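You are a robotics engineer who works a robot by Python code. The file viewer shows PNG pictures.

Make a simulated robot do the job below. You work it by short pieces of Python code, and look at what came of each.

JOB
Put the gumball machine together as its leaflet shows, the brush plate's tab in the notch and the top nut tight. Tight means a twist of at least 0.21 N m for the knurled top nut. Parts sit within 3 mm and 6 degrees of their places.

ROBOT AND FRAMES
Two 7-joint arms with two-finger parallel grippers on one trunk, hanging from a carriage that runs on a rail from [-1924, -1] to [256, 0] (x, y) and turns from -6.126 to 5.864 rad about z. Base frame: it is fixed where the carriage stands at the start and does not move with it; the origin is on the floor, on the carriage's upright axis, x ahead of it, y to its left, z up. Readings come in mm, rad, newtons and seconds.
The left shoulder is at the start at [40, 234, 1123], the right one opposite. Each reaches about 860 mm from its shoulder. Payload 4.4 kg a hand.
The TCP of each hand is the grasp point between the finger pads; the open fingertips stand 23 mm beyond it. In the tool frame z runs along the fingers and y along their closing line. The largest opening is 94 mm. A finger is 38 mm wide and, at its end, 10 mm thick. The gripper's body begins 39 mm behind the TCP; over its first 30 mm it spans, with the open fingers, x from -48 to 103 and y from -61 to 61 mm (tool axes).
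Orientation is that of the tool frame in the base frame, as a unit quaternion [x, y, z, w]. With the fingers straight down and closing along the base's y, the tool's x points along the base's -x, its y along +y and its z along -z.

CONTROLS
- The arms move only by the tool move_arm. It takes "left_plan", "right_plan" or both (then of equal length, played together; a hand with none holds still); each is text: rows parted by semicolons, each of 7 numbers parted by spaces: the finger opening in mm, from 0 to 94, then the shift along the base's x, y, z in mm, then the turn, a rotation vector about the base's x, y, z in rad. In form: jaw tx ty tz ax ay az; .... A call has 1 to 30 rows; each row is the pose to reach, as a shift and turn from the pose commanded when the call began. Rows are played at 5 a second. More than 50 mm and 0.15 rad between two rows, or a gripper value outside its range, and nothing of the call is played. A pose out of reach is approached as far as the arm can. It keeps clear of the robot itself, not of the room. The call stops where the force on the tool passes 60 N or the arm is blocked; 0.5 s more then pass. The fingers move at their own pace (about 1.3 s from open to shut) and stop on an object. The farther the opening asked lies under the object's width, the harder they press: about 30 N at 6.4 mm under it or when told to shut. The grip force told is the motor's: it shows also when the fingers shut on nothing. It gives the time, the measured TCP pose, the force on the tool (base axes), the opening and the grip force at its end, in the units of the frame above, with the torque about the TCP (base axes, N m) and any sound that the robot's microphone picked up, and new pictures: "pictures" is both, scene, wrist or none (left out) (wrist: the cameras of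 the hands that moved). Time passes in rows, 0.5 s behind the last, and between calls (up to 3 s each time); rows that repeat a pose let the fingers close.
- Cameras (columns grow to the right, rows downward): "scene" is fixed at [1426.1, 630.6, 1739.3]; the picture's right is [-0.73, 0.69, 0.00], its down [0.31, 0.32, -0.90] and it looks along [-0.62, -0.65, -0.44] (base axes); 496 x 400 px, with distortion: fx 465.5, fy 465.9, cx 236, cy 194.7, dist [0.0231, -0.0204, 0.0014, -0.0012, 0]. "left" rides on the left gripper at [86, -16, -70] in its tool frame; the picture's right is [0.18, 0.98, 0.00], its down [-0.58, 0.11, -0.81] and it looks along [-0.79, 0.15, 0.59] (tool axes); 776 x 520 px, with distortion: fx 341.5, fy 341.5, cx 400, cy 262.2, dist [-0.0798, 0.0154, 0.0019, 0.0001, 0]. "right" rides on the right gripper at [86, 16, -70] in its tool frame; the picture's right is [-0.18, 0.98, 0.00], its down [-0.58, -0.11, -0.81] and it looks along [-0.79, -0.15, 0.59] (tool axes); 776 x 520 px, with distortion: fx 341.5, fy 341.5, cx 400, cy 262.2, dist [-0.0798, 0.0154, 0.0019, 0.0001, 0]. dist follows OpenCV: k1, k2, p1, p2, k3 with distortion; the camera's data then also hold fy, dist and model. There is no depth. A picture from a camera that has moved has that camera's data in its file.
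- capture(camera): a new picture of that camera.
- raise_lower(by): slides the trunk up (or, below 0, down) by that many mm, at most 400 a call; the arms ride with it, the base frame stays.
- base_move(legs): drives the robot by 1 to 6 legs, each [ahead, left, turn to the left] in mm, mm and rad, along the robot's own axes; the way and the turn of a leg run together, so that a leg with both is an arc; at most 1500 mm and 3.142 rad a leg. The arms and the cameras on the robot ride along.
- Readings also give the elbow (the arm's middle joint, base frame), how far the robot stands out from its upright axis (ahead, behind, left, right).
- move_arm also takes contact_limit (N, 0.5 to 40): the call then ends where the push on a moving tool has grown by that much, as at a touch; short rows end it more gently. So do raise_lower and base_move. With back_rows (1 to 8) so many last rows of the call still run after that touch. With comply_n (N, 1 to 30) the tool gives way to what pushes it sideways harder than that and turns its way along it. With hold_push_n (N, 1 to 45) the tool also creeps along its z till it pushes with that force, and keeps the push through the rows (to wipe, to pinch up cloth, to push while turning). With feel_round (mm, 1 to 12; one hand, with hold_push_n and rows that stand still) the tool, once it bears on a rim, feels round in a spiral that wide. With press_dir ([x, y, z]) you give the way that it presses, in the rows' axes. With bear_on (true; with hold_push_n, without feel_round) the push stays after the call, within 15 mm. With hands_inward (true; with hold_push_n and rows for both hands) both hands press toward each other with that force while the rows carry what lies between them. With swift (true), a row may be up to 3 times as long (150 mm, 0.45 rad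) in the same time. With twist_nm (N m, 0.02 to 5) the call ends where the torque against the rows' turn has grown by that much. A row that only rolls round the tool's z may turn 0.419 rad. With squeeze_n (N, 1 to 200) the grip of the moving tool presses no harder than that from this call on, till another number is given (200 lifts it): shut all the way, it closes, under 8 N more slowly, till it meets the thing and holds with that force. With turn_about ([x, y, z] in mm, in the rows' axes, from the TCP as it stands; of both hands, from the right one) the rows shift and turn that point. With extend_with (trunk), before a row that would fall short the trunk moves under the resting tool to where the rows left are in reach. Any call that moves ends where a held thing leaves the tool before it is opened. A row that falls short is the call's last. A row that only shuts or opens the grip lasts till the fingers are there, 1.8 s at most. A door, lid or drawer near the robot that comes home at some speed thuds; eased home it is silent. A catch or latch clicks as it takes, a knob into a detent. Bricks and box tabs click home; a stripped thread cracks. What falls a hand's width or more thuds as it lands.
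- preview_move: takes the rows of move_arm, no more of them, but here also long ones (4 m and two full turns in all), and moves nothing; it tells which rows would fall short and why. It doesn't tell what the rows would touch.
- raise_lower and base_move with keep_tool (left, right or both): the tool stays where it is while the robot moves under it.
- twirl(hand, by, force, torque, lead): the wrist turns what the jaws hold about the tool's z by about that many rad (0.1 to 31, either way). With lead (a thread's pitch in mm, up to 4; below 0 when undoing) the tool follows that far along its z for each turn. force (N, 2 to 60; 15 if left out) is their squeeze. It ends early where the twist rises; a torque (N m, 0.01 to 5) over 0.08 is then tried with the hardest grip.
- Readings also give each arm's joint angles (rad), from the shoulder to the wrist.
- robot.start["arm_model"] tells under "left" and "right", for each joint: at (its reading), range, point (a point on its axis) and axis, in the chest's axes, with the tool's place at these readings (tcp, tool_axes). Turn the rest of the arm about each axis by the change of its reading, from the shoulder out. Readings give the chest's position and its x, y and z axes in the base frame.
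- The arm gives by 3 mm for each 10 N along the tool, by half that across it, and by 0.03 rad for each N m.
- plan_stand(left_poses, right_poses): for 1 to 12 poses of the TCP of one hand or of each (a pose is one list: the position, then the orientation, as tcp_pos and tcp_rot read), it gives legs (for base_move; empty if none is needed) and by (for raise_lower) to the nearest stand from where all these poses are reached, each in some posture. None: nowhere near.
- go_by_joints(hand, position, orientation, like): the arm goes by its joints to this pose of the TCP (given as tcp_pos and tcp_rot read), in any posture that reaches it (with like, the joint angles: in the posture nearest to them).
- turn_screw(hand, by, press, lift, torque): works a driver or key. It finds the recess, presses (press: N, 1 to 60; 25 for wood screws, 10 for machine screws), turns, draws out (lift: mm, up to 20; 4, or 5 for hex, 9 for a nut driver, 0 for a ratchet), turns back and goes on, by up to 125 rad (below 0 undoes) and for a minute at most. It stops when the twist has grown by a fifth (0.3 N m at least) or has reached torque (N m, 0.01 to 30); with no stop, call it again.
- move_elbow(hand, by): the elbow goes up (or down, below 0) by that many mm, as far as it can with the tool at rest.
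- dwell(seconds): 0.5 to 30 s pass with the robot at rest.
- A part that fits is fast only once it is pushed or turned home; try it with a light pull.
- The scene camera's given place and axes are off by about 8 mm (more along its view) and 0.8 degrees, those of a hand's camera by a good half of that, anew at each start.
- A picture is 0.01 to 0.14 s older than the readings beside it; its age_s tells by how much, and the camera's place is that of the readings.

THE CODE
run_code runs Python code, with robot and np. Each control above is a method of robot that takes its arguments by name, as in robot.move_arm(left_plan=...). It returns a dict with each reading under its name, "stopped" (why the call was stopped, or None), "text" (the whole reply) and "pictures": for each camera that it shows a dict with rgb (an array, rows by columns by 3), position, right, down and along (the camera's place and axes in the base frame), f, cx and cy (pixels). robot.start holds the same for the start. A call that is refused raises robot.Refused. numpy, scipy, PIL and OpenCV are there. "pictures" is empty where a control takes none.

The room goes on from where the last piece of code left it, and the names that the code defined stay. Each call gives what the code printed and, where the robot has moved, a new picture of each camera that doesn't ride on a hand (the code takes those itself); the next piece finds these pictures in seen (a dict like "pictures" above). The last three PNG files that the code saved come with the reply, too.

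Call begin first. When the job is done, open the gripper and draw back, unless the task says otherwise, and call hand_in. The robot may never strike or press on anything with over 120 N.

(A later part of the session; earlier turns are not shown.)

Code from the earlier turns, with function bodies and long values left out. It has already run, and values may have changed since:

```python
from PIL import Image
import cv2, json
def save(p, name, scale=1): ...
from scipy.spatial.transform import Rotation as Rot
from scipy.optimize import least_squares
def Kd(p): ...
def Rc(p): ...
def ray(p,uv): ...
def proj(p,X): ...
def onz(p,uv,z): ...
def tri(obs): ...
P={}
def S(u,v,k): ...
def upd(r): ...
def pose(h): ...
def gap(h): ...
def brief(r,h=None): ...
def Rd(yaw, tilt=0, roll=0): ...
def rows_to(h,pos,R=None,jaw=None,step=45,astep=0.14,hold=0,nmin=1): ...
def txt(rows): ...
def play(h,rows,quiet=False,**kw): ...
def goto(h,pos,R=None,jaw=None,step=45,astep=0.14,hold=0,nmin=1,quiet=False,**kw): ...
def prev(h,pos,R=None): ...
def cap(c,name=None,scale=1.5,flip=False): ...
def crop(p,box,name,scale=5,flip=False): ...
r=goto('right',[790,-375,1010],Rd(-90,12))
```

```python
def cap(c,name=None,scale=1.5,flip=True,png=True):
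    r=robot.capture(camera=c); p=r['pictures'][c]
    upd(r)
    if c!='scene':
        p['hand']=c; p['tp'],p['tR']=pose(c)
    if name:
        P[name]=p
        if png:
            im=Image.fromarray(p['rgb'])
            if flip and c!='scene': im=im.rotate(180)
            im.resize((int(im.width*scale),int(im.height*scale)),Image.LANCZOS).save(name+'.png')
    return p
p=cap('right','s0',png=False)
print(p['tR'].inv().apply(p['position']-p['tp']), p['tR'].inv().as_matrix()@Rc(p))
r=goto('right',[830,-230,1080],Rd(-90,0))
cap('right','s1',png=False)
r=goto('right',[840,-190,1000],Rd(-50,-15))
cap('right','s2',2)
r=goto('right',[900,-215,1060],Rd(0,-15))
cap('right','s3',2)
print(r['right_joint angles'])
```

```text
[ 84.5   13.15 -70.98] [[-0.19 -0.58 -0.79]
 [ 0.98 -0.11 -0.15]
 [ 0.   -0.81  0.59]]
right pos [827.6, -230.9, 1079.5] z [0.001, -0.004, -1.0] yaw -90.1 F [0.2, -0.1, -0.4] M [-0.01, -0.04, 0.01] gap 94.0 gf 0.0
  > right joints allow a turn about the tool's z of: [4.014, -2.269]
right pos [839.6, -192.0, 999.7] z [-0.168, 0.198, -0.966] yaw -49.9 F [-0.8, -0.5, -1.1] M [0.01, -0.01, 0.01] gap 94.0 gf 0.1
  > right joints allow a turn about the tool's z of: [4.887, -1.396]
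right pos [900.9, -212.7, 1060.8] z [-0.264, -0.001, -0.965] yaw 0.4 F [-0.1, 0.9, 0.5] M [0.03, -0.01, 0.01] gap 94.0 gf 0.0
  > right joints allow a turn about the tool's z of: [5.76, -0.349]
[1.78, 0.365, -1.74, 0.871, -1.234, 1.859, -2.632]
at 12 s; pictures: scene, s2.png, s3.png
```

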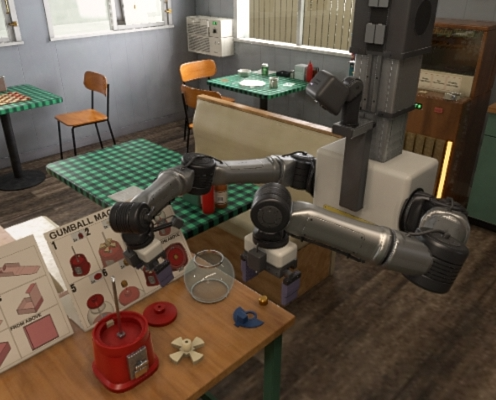

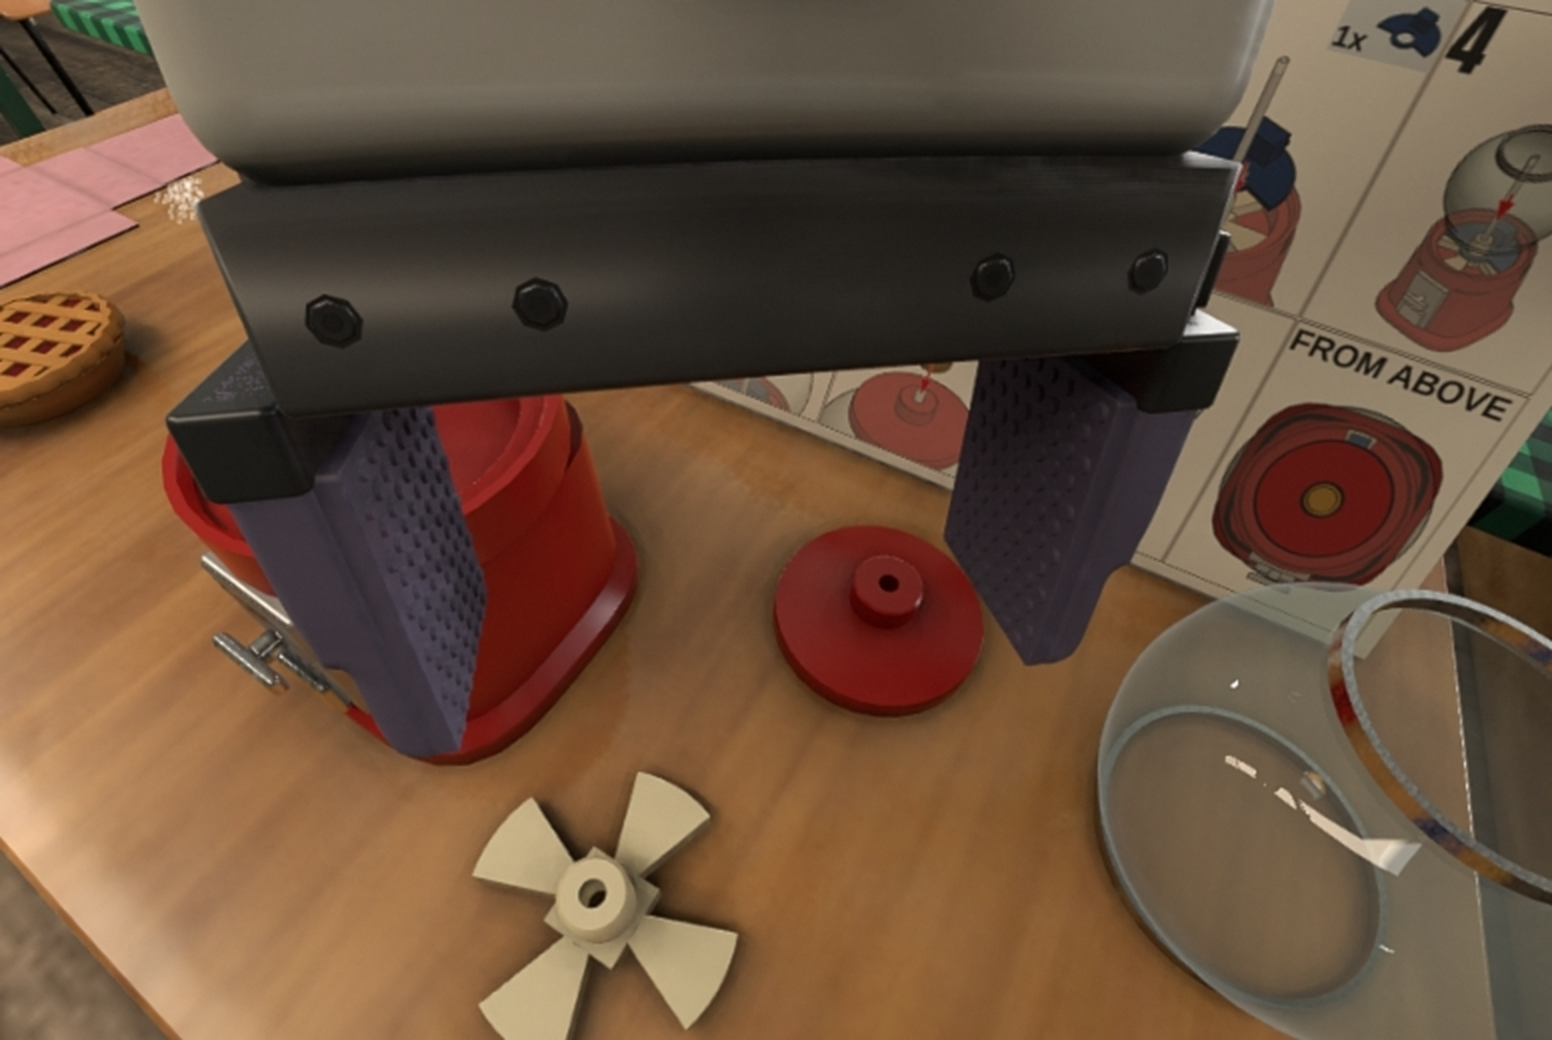

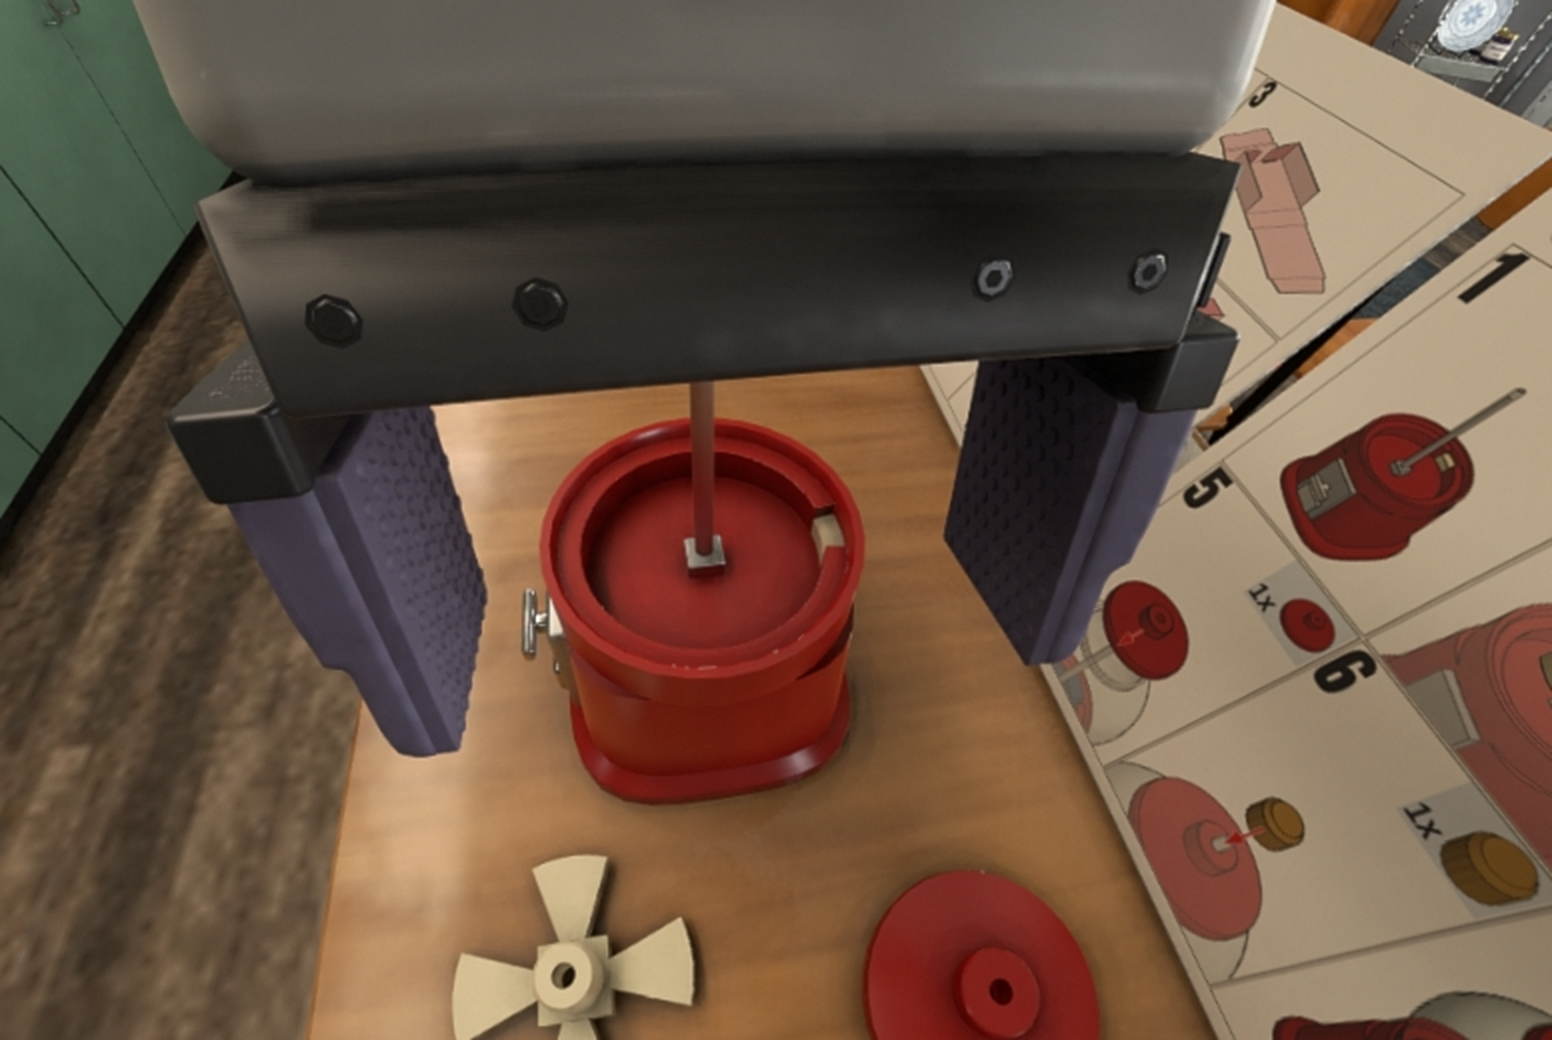

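```python
r=goto('right',[900,-130,1080],Rd(-35,-10))
cap('right','s4',png=False)
r=goto('right',[760,-150,1000],Rd(-100,-25))
cap('right','s5',2)
r=goto('right',[620,-170,1000],Rd(-160,-25))
cap('right','s6',2)
for k,p in P.items():
    if 'tR' in p: print(k,p['tR'].inv().apply(p['position']-p['tp']), np.degrees(Rot.from_matrix(p['tR'].inv().as_matrix()@Rc(p)).as_rotvec()))
```

```text
right pos [900.8, -132.2, 1081.4] z [-0.139, 0.103, -0.985] yaw -35.4 F [-0.2, 0.7, -0.4] M [0.01, 0.06, -0.03] gap 94.0 gf 0.2
  > right joints allow a turn about the tool's z of: [5.061, -1.047]
right pos [758.0, -148.4, 999.4] z [0.07, 0.419, -0.905] yaw -99.7 F [0.5, 0.9, -0.7] M [-0.01, 0.01, 0.0] gap 94.0 gf 0.0
  > right joints allow a turn about the tool's z of: [3.84, -2.618]
right pos [629.3, -169.1, 999.5] z [0.387, 0.164, -0.907] yaw -157.1 F [0.0, 0.2, 0.0] M [-0.02, 0.0, 0.0] gap 94.0 gf 0.0
  > right hand out of reach, approached as far as the arm can: row 8 (row 8: joint 4 at its end (1 is at the shoulder); short by 8.0 mm and 0.052 rad)
  > right joints allow a turn about the tool's z of: [1.745, -4.363]
s0 [ 84.5   13.15 -70.98] [-38.78 -46.83  92.39]
s1 [ 85.63  15.08 -70.04] [-38.76 -46.77  92.17]
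s2 [ 87.15  17.88 -69.45] [-38.68 -46.84  92.23]
s3 [ 86.37  15.16 -69.79] [-38.86 -46.9   92.22]
s4 [ 86.89  16.46 -67.96] [-38.64 -47.04  92.21]
s5 [ 85.08  15.22 -68.89] [-38.9  -46.63  92.39]
s6 [ 85.29  16.73 -68.93] [-38.84 -46.94  92.44]
at 19 s; pictures: scene, s5.png, s6.png
```

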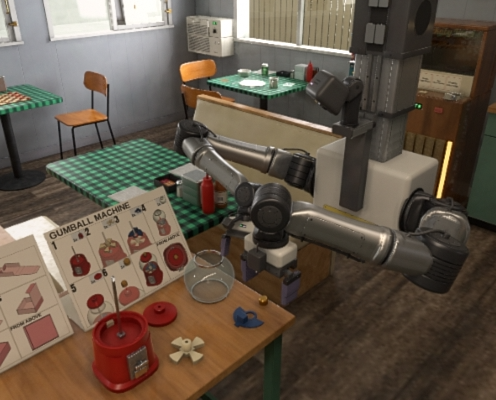

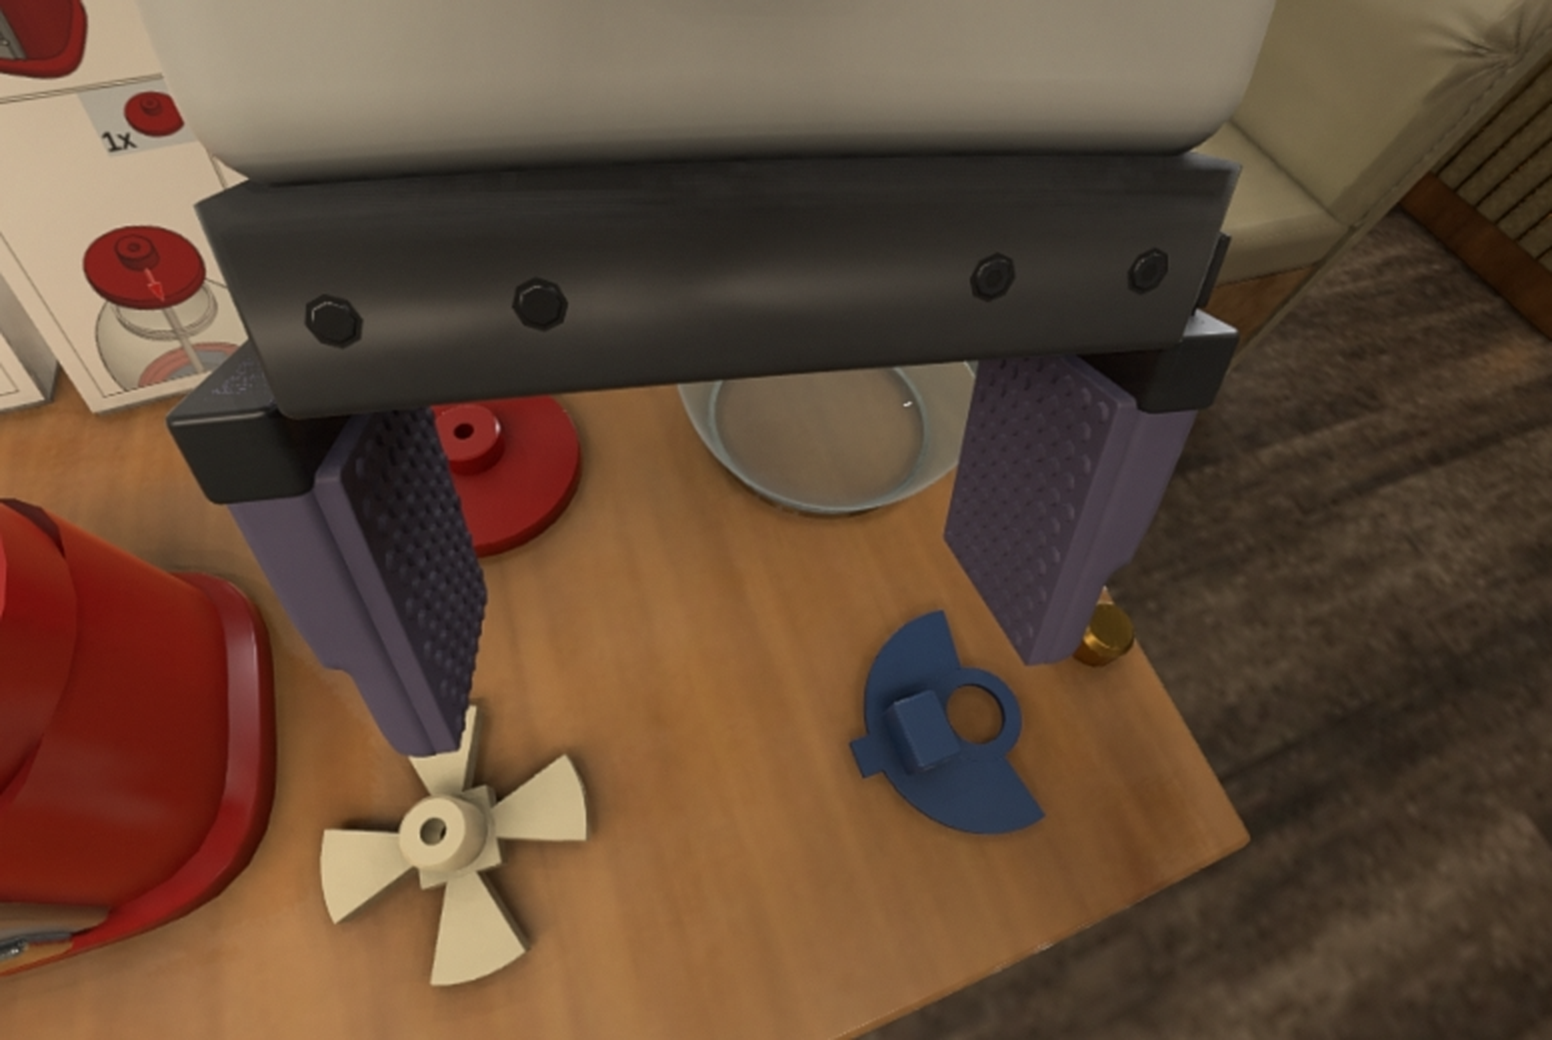

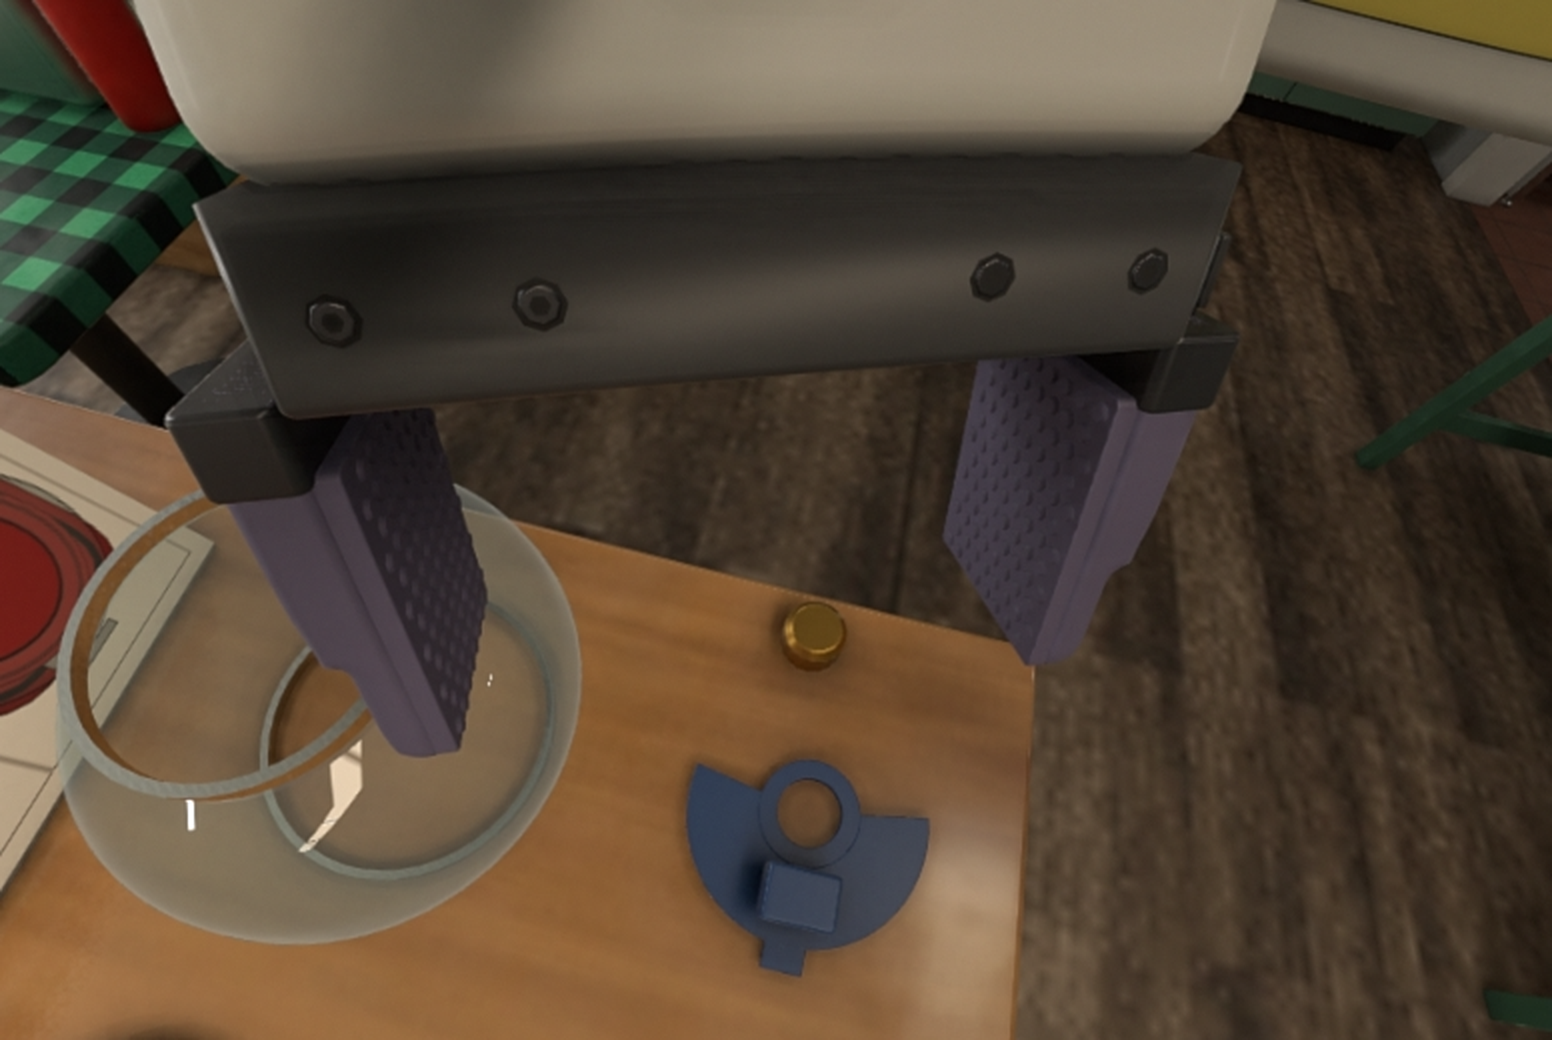

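```python
P['right0']['hand']='right'; P['left0']['hand']='left'
def gmask(h):
    m=np.full((520,776),255,np.uint8)
    if h=='right':
        poly=np.array([(100,0),(1310,0),(1260,400),(1130,600),(1070,690),(1010,690),(920,540),(950,385),(460,425),(510,600),(480,780),(380,780),(190,520),(140,420),(180,200)])/2
        poly=np.array([775,519])-poly
    else:
        poly=np.array([(170,780),(190,440),(230,370),(360,180),(425,190),(440,330),(415,440),(760,470),(745,360),(820,250),(870,260),(1005,480),(1010,620),(1080,780)])/1.5
    cv2.fillPoly(m,[poly.astype(np.int32)],0); return m
sift=cv2.SIFT_create(nfeatures=6000,contrastThreshold=0.015)
def feats(p):
    if 'kp' in p: return
    g=cv2.cvtColor(p['rgb'],cv2.COLOR_RGB2GRAY)
    kp,de=sift.detectAndCompute(g,gmask(p['hand']))
    p['kp']=np.array([k.pt for k in kp])-0.25; de=np.sqrt(de/de.sum(1,keepdims=True)); p['de']=de.astype(np.float32)
    K,d=Kd(p)
    n=cv2.undistortPointsIter(p['kp'][:,None],K,d,None,None,(3,50,1e-9))[:,0]
    v=np.c_[n,np.ones(len(n))]; p['v']=v/np.linalg.norm(v,axis=1,keepdims=True)
def match(a,b):
    pa,pb=P[a],P[b]; feats(pa);feats(pb)
    ms=cv2.BFMatcher().knnMatch(pa['de'],pb['de'],k=2)
    ms=np.array([(m.queryIdx,m.trainIdx) for m,n in ms if m.distance<0.8*n.distance]).reshape(-1,2)
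    va=pa['v'][ms[:,0]];vb=pb['v'][ms[:,1]]
    e=epi(pa['position'],Rc(pa),pb['position'],Rc(pb),va,vb)
    ok=np.abs(e)<14
    return va[ok],vb[ok]
def epi(ta,Ra,tb,Rb,va,vb):
    wa=va@Ra.T;wb=vb@Rb.T;t=tb-ta;t=t/np.linalg.norm(t)
    na=np.cross(t,wa);nb=np.cross(t,wb)
    return 341.5*np.sum(na*wb,1)/np.sqrt((np.sum(na**2,1)+np.sum(nb**2,1))/2+1e-9)
names=[k for k,p in P.items() if p.get('hand')=='right']
MM={}
for i,a in enumerate(names):
    for b in names[i+1:]:
        if np.linalg.norm(P[a]['position']-P[b]['position'])<20: continue
        m=match(a,b)
        if len(m[0])>=15: MM[a,b]=m
for k,m in MM.items():
    e=epi(P[k[0]]['position'],Rc(P[k[0]]),P[k[1]]['position'],Rc(P[k[1]]),*m)
    print(k,len(e),np.median(np.abs(e)).round(2))
```

```text
('right0', 's3') 129 0.29
('s0', 's1') 117 0.96
('s0', 's2') 37 2.21
('s0', 's3') 52 2.85
('s0', 's4') 119 1.22
('s0', 's5') 15 2.81
('s1', 's2') 35 2.21
('s1', 's3') 46 1.33
('s1', 's4') 96 0.72
('s1', 's5') 24 0.21
('s2', 's3') 24 0.91
('s2', 's4') 99 0.66
('s2', 's5') 24 4.51
('s3', 's4') 43 2.2
('s3', 's5') 19 2.03
('s4', 's5') 17 1.14
at 19 s; pictures: none, as the robot has not moved
```

```python
for k in ['leaf1','leaf2','leaf3']: P[k]['hand']='right'
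def allmatch(h):
    names=[k for k,p in P.items() if p.get('hand')==h and not p.get('nocal')]
    out={}
    for i,a in enumerate(names):
        for b in names[i+1:]:
            if np.linalg.norm(P[a]['position']-P[b]['position'])<30: continue
            if (a,b) not in MM: MM[a,b]=match(a,b)
            if len(MM[a,b][0])>=15: out[a,b]=MM[a,b]
    return names,out
def corr(p,x):
    R=Rc(p); return p['position']+R@x[:3], R@Rot.from_rotvec(x[3:6]/1000).as_matrix()
def fitcal(h,perpic=0):
    names,ms=allmatch(h)
    def res(x):
        ps={k:corr(P[k],x[:6]+(x[6+6*i:12+6*i] if perpic else 0)) for i,k in enumerate(names)}
        e=np.concatenate([epi(*ps[a],*ps[b],*m) for (a,b),m in ms.items()])
        e=np.sign(e)*np.sqrt(np.log1p((e/0.4)**2))
        return np.r_[e,x[:6]/[4,4,4,8,8,8],x[6:]/(perpic or 1)]
    x=np.zeros(6+(6*len(names) if perpic else 0))
    o=least_squares(res,x)
    x=o.x
    ps={k:corr(P[k],x[:6]+(x[6+6*i:12+6*i] if perpic else 0)) for i,k in enumerate(names)}
    print('x',x[:6],'sd',np.sqrt(np.diag(np.linalg.inv(o.jac.T@o.jac)))[:6])
    print([(a,b,len(m[0]),float(np.median(np.abs(epi(*ps[a],*ps[b],*m))).round(2))) for (a,b),m in ms.items()])
    if perpic: print(dict(zip(names,x[6:].reshape(-1,6).round(1).tolist())))
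    return x[:6]
xr=fitcal('right')
xr2=fitcal('right',1.0)
```

```text
x [-2.32 -7.68  2.42 -4.56  3.68 -3.07] sd [0.08 0.12 0.09 0.16 0.12 0.13]
[('right0', 'leaf1', 39, 0.44), ('right0', 'leaf2', 20, 0.61), ('right0', 's3', 129, 0.34), ('leaf1', 'leaf2', 196, 0.42), ('leaf1', 'leaf3', 97, 0.53), ('leaf1', 's0', 105, 0.53), ('leaf1', 's1', 251, 0.54), ('leaf1', 's2', 54, 1.18), ('leaf1', 's3', 44, 0.4), ('leaf1', 's4', 147, 0.38), ('leaf1', 's5', 20, 1.92), ('leaf2', 'leaf3', 265, 0.31), ('leaf2', 's0', 266, 0.3), ('leaf2', 's1', 67, 0.66), ('leaf2', 's2', 82, 0.33), ('leaf2', 's3', 56, 1.38), ('leaf2', 's4', 143, 0.54), ('leaf3', 's1', 105, 0.68), ('leaf3', 's2', 43, 0.94), ('leaf3', 's3', 50, 0.38), ('leaf3', 's4', 110, 0.46), ('s0', 's1', 117, 0.67), ('s0', 's2', 37, 0.9), ('s0', 's3', 52, 0.38), ('s0', 's4', 119, 0.46), ('s0', 's5', 15, 1.45), ('s1', 's2', 35, 1.06), ('s1', 's3', 46, 0.58), ('s1', 's4', 96, 0.32), ('s1', 's5', 24, 0.46), ('s2', 's3', 24, 1.78), ('s2', 's4', 99, 1.1), ('s2', 's5', 24, 2.35), ('s3', 's4', 43, 2.03), ('s3', 's5', 19, 3.17), ('s4', 's5', 17, 3.61)]
x [-1.51 -1.53 -0.41  1.87  3.48 -0.67] sd [0.6  1.05 0.95 0.62 0.97 0.88]
[('right0', 'leaf1', 39, 0.34), ('right0', 'leaf2', 20, 0.28), ('right0', 's3', 129, 0.07), ('leaf1', 'leaf2', 196, 0.23), ('leaf1', 'leaf3', 97, 0.34), ('leaf1', 's0', 105, 0.32), ('leaf1', 's1', 251, 0.24), ('leaf1', 's2', 54, 0.25), ('leaf1', 's3', 44, 0.24), ('leaf1', 's4', 147, 0.27), ('leaf1', 's5', 20, 0.54), ('leaf2', 'leaf3', 265, 0.22), ('leaf2', 's0', 266, 0.2), ('leaf2', 's1', 67, 0.49), ('leaf2', 's2', 82, 0.15), ('leaf2', 's3', 56, 0.3), ('leaf2', 's4', 143, 0.17), ('leaf3', 's1', 105, 0.42), ('leaf3', 's2', 43, 0.35), ('leaf3', 's3', 50, 0.16), ('leaf3', 's4', 110, 0.24), ('s0', 's1', 117, 0.43), ('s0',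 's2', 37, 0.26), ('s0', 's3', 52, 0.16), ('s0', 's4', 119, 0.24), ('s0', 's5', 15, 0.53), ('s1', 's2', 35, 0.39), ('s1', 's3', 46, 0.31), ('s1', 's4', 96, 0.26), ('s1', 's5', 24, 0.15), ('s2', 's3', 24, 1.04), ('s2', 's4', 99, 0.28), ('s2', 's5', 24, 0.77), ('s3', 's4', 43, 1.8), ('s3', 's5', 19, 0.23), ('s4', 's5', 17, 1.04)]
{'right0': [0.9, 0.5, -0.8, -0.4, -0.5, -0.1], 'leaf1': [-0.1, 1.4, 0.2, 0.8, 0.6, -2.1], 'leaf2': [0.2, 0.3, 0.6, -0.4, 0.3, 1.4], 'leaf3': [-0.1, -1.4, -0.2, 0.3, 0.7, -0.5], 's0': [-0.2, -1.4, -0.2, 0.2, 0.8, -0.4], 's1': [0.4, 0.0, -0.2, 1.1, -0.9, 0.7], 's2': [-1.3, 0.5, 0.5, -0.8, 0.3, -0.6], 's3': [-0.1, -0.2, 0.9, 0.7, -0.2, 0.3], 's4': [0.1, -0.2, 0.3, -1.3, -0.1, 0.2], 's5': [0.2, 0.3, -1.0, -0.2, -0.9, 1.1], 's6': [0.0, 0.0, 0.0, 0.0, 0.0, 0.0]}
at 19 s; pictures: none, as the robot has not moved
```

```python
CAL={'right':xr2.copy(),'left':np.zeros(6)}
def C(k):
    p=P[k] if isinstance(k,str) else k
    if 'hand' not in p: return p
    q=dict(p); t,R=corr(p,CAL[p['hand']]+p.get('dx',0))
    q['position']=t; q['right'],q['down'],q['along']=R.T
    return q
def F(U,V,k=2): return (775-((U+.5)/k-.5),519-((V+.5)/k-.5))
def T(lbl,**kw):
    X,e=tri([(C(k),F(*v)) for k,v in kw.items()]); print(lbl,X,e); return X
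hub=T('hub',s2=(592,892),s3=(562,974),s5=(433,830))
W=[T('b',s3=(533,868),s2=(473,874),s5=(335,922)),T('b',s3=(606,856),s2=(531,798),s5=(325,830)),
T('b',s3=(681,918),s2=(639,772)),T('b',s3=(692,1004),s2=(709,818),s5=(475,707)),
T('b',s2=(737,934),s5=(564,755)),T('b',s2=(686,1028),s5=(586,839)),T('b',s3=(461,954),s2=(479,1004),s5=(432,983))]
for w in W: print(np.hypot(*(w-hub)[:2]).round(1), np.degrees(np.arctan2(*(w-hub)[1::-1])).round(1))
T('lid hole',s2=(888,582),s3=(1001,991),s5=(463,430),leaf1=(683,978))
T('nut top',s5=(1108,627),s6=(815,627))
T('plate c1',s5=(943,610),s6=(697,765));T('plate c2',s5=(1044,816),s6=(929,819))
T('tab1',s5=(850,743),s6=(760,966));T('tab2',s5=(863,778),s6=(801,975))
T('ring',s5=(974,713),s6=(809,812))
T('table corner',s5=(1250,840),s6=(1034,645))
save(P['s4'],'a.png',2); Image.open('a.png').rotate(180).save('s4.png')
save(P['s1'],'a.png',2); Image.open('a.png').rotate(180).save('s1.png')
import os; os.remove('a.png')
```

```text
hub [ 862.8  -144.35  835.89] [1.1, 0.1, 1.2]
b [ 909.88 -127.45  809.5 ] [0.1, 1.1, 1.0]
b [ 910.33 -160.66  809.39] [0.2, 1.0, 1.0]
b [ 880.46 -191.52  807.12] [0.8, 0.8]
b [ 846.83 -191.91  807.33] [1.0, 1.4, 0.8]
b [ 815.92 -160.54  814.72] [0.7, 0.7]
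b [ 815.85 -127.93  809.77] [1.1, 1.1]
b [878.62 -97.58 811.82] [0.2, 1.4, 1.2]
50.0 19.7
50.3 -18.9
50.4 -69.5
50.2 -108.6
49.6 -160.9
49.7 160.7
49.4 71.3
lid hole [ 828.16 -315.99  829.9 ] [0.9, 0.7, 0.5, 0.3]
nut top [ 569.02 -138.07  813.72] [0.5, 0.5]
plate c1 [ 636.89 -173.13  804.6 ] [0.8, 0.8]
plate c2 [635.5  -75.61 803.34] [0.2, 0.2]
tab1 [ 701.93 -131.43  801.84] [0.7, 0.7]
tab2 [ 701.78 -115.98  800.84] [0.2, 0.2]
ring [ 643.94 -124.68  802.45] [0.2, 0.2]
table corner [543.56 -30.43 793.03] [0.2, 0.2]
at 19 s; pictures: s4.png, s1.png
```

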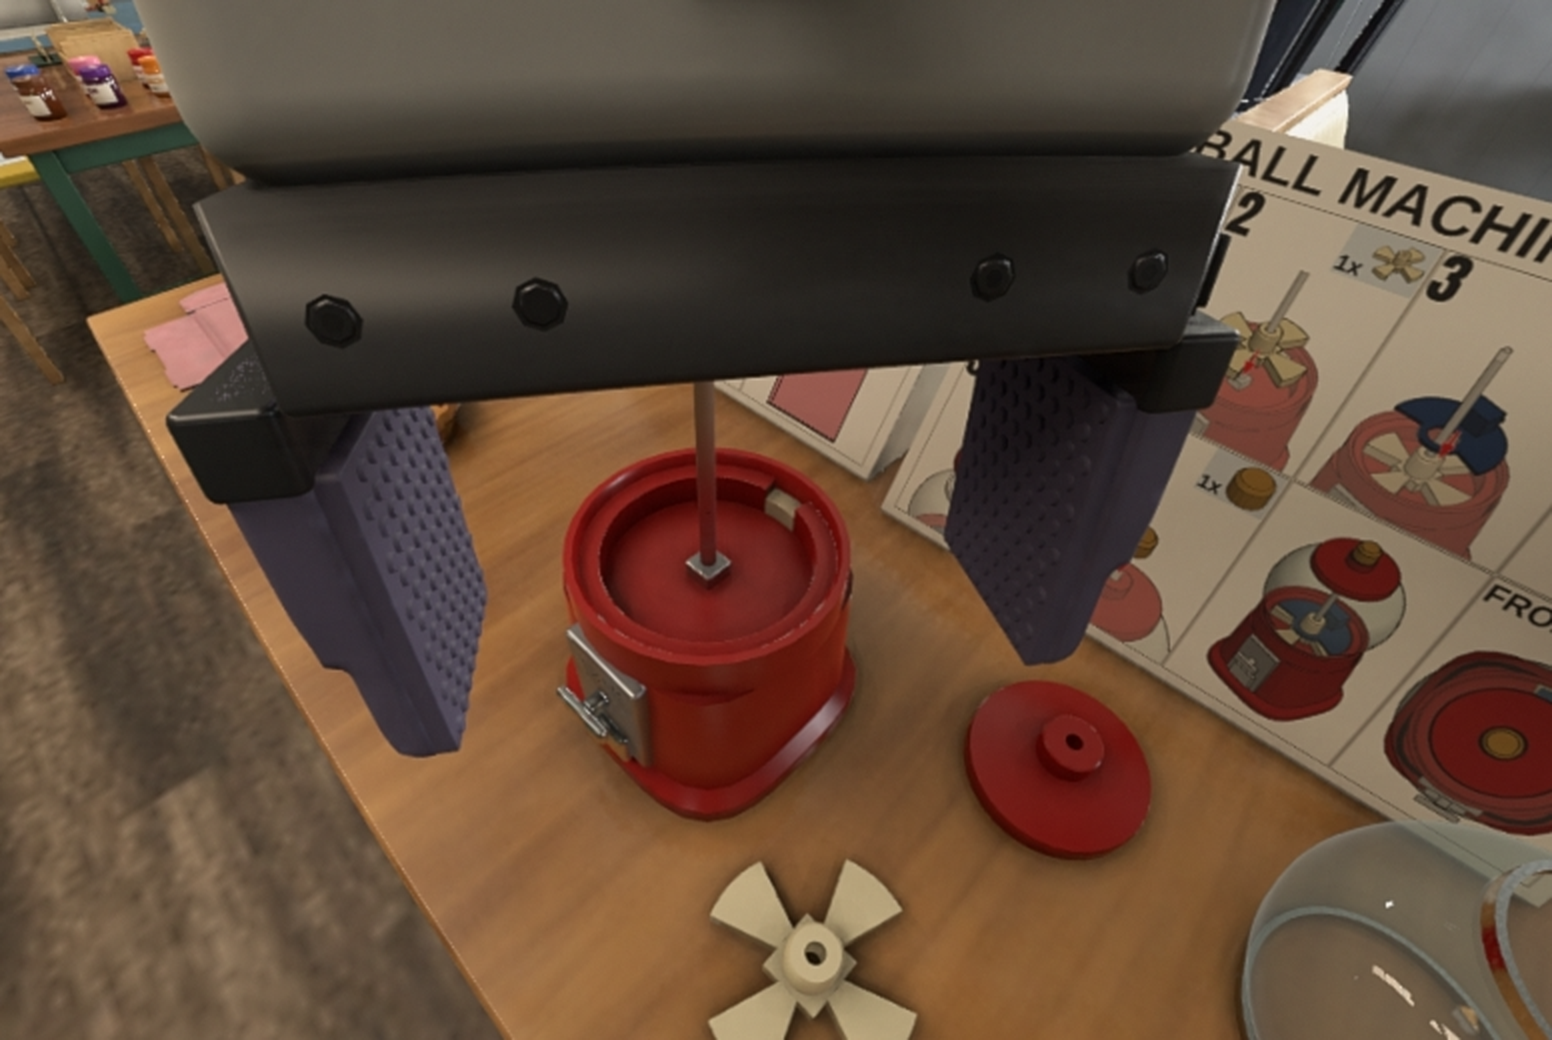

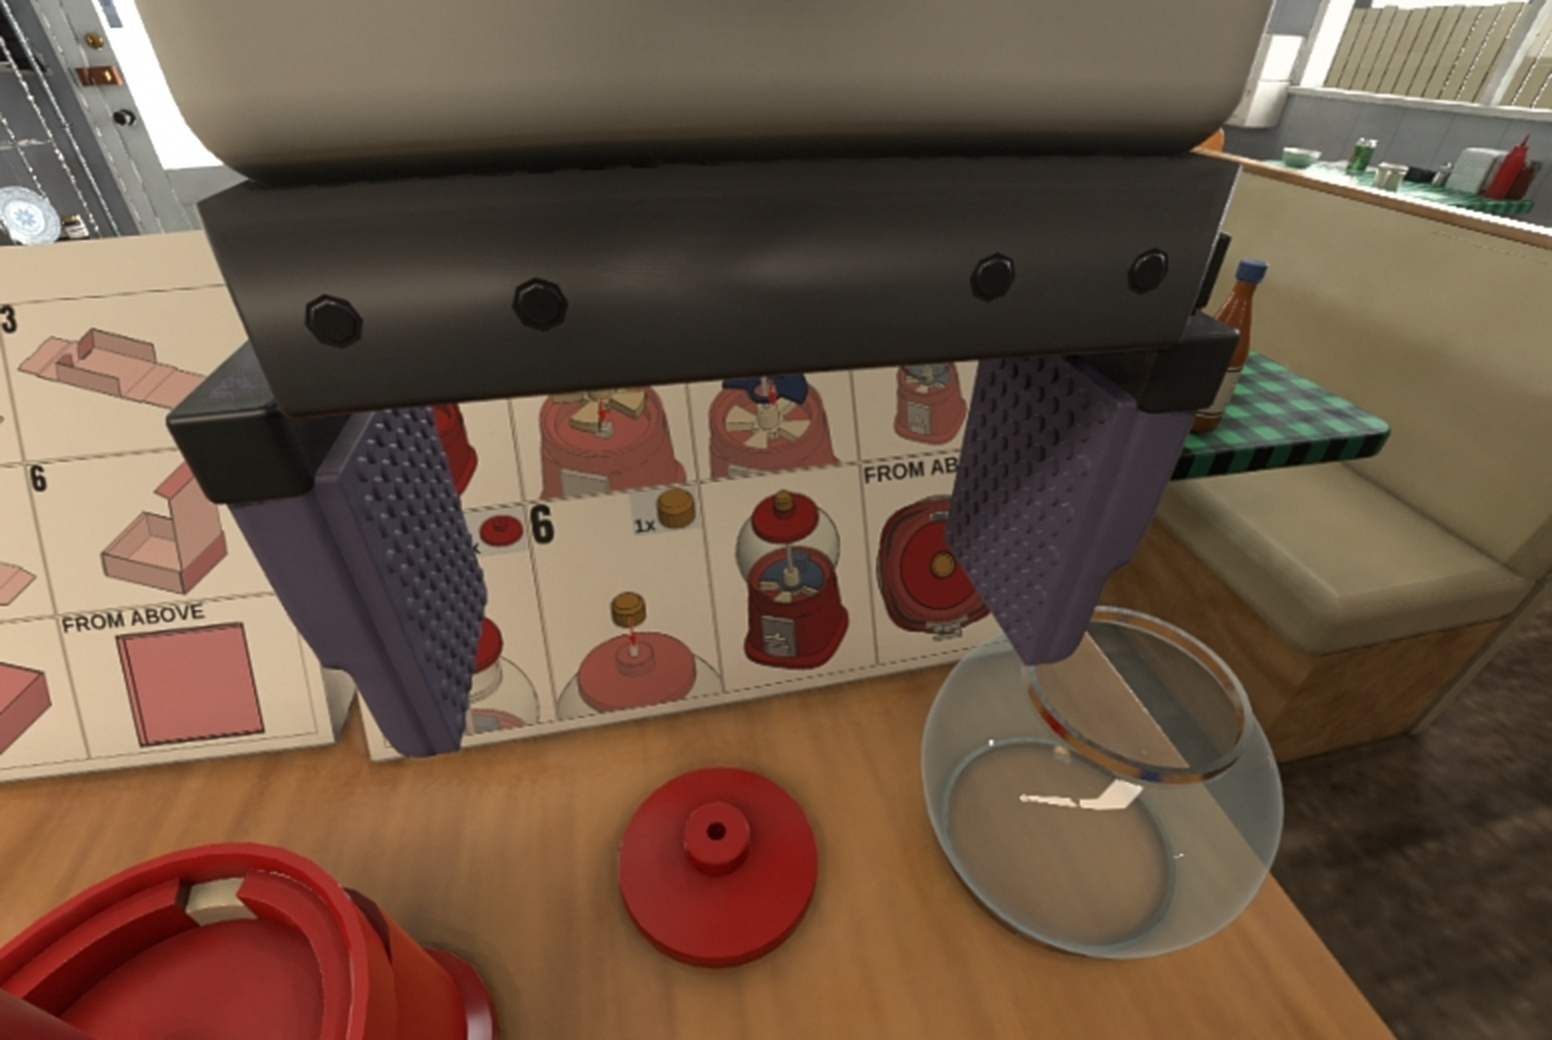

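```python
from PIL import ImageDraw
def zoom(k,box,name,scale=6,pts=None,curves=None,gain=1.0):
    # box in flipped 2x coordinates; grid labelled in those too
    p=P[k] if isinstance(k,str) else k
    im=Image.fromarray(np.clip(p['rgb'].astype(float)*gain,0,255).astype(np.uint8)).rotate(180)
    b=[int(x//2) for x in box]; im=im.crop(b); im=im.resize((im.width*scale,im.height*scale),Image.BICUBIC)
    d=ImageDraw.Draw(im)
    def m(U,V): return ((U+.5-2*b[0])*scale/2-.5,(V+.5-2*b[1])*scale/2-.5)
    st=20 if scale>=6 else 50
    for U in range((2*b[0]//st+1)*st,2*b[2],st):
        x,_=m(U,0); d.line([x,0,x,8],fill='yellow'); d.text((x+2,8),str(U),fill='yellow')
    for V in range((2*b[1]//st+1)*st,2*b[3],st):
        _,y=m(0,V); d.line([0,y,8,y],fill='yellow'); d.text((10,y-4),str(V),fill='yellow')
    def pr(X):
        uv=proj(C(p),X); return [m((775-u+.5)*2-.5,(519-v+.5)*2-.5) for u,v in uv]
    for c in (curves or []):
        for x,y in pr(c): d.ellipse([x-1,y-1,x+1,y+1],fill=(0,255,0))
    if pts is not None:
        for x,y in pr(pts): d.line([x-5,y,x+5,y],fill='cyan'); d.line([x,y-5,x,y+5],fill='cyan')
    im.save(name+'.png'); return im
def circ(c,r,n=72):
    a=np.linspace(0,2*np.pi,n,endpoint=False); return np.c_[c[0]+r*np.cos(a),c[1]+r*np.sin(a),np.full(n,c[2])]
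zoom('s3',(520,380,900,720),'z1',8,gain=1.4); zoom('s4',(520,380,900,720),'z2',8,gain=1.4)
```

```text
at 19 s; pictures: z1.png, z2.png
```

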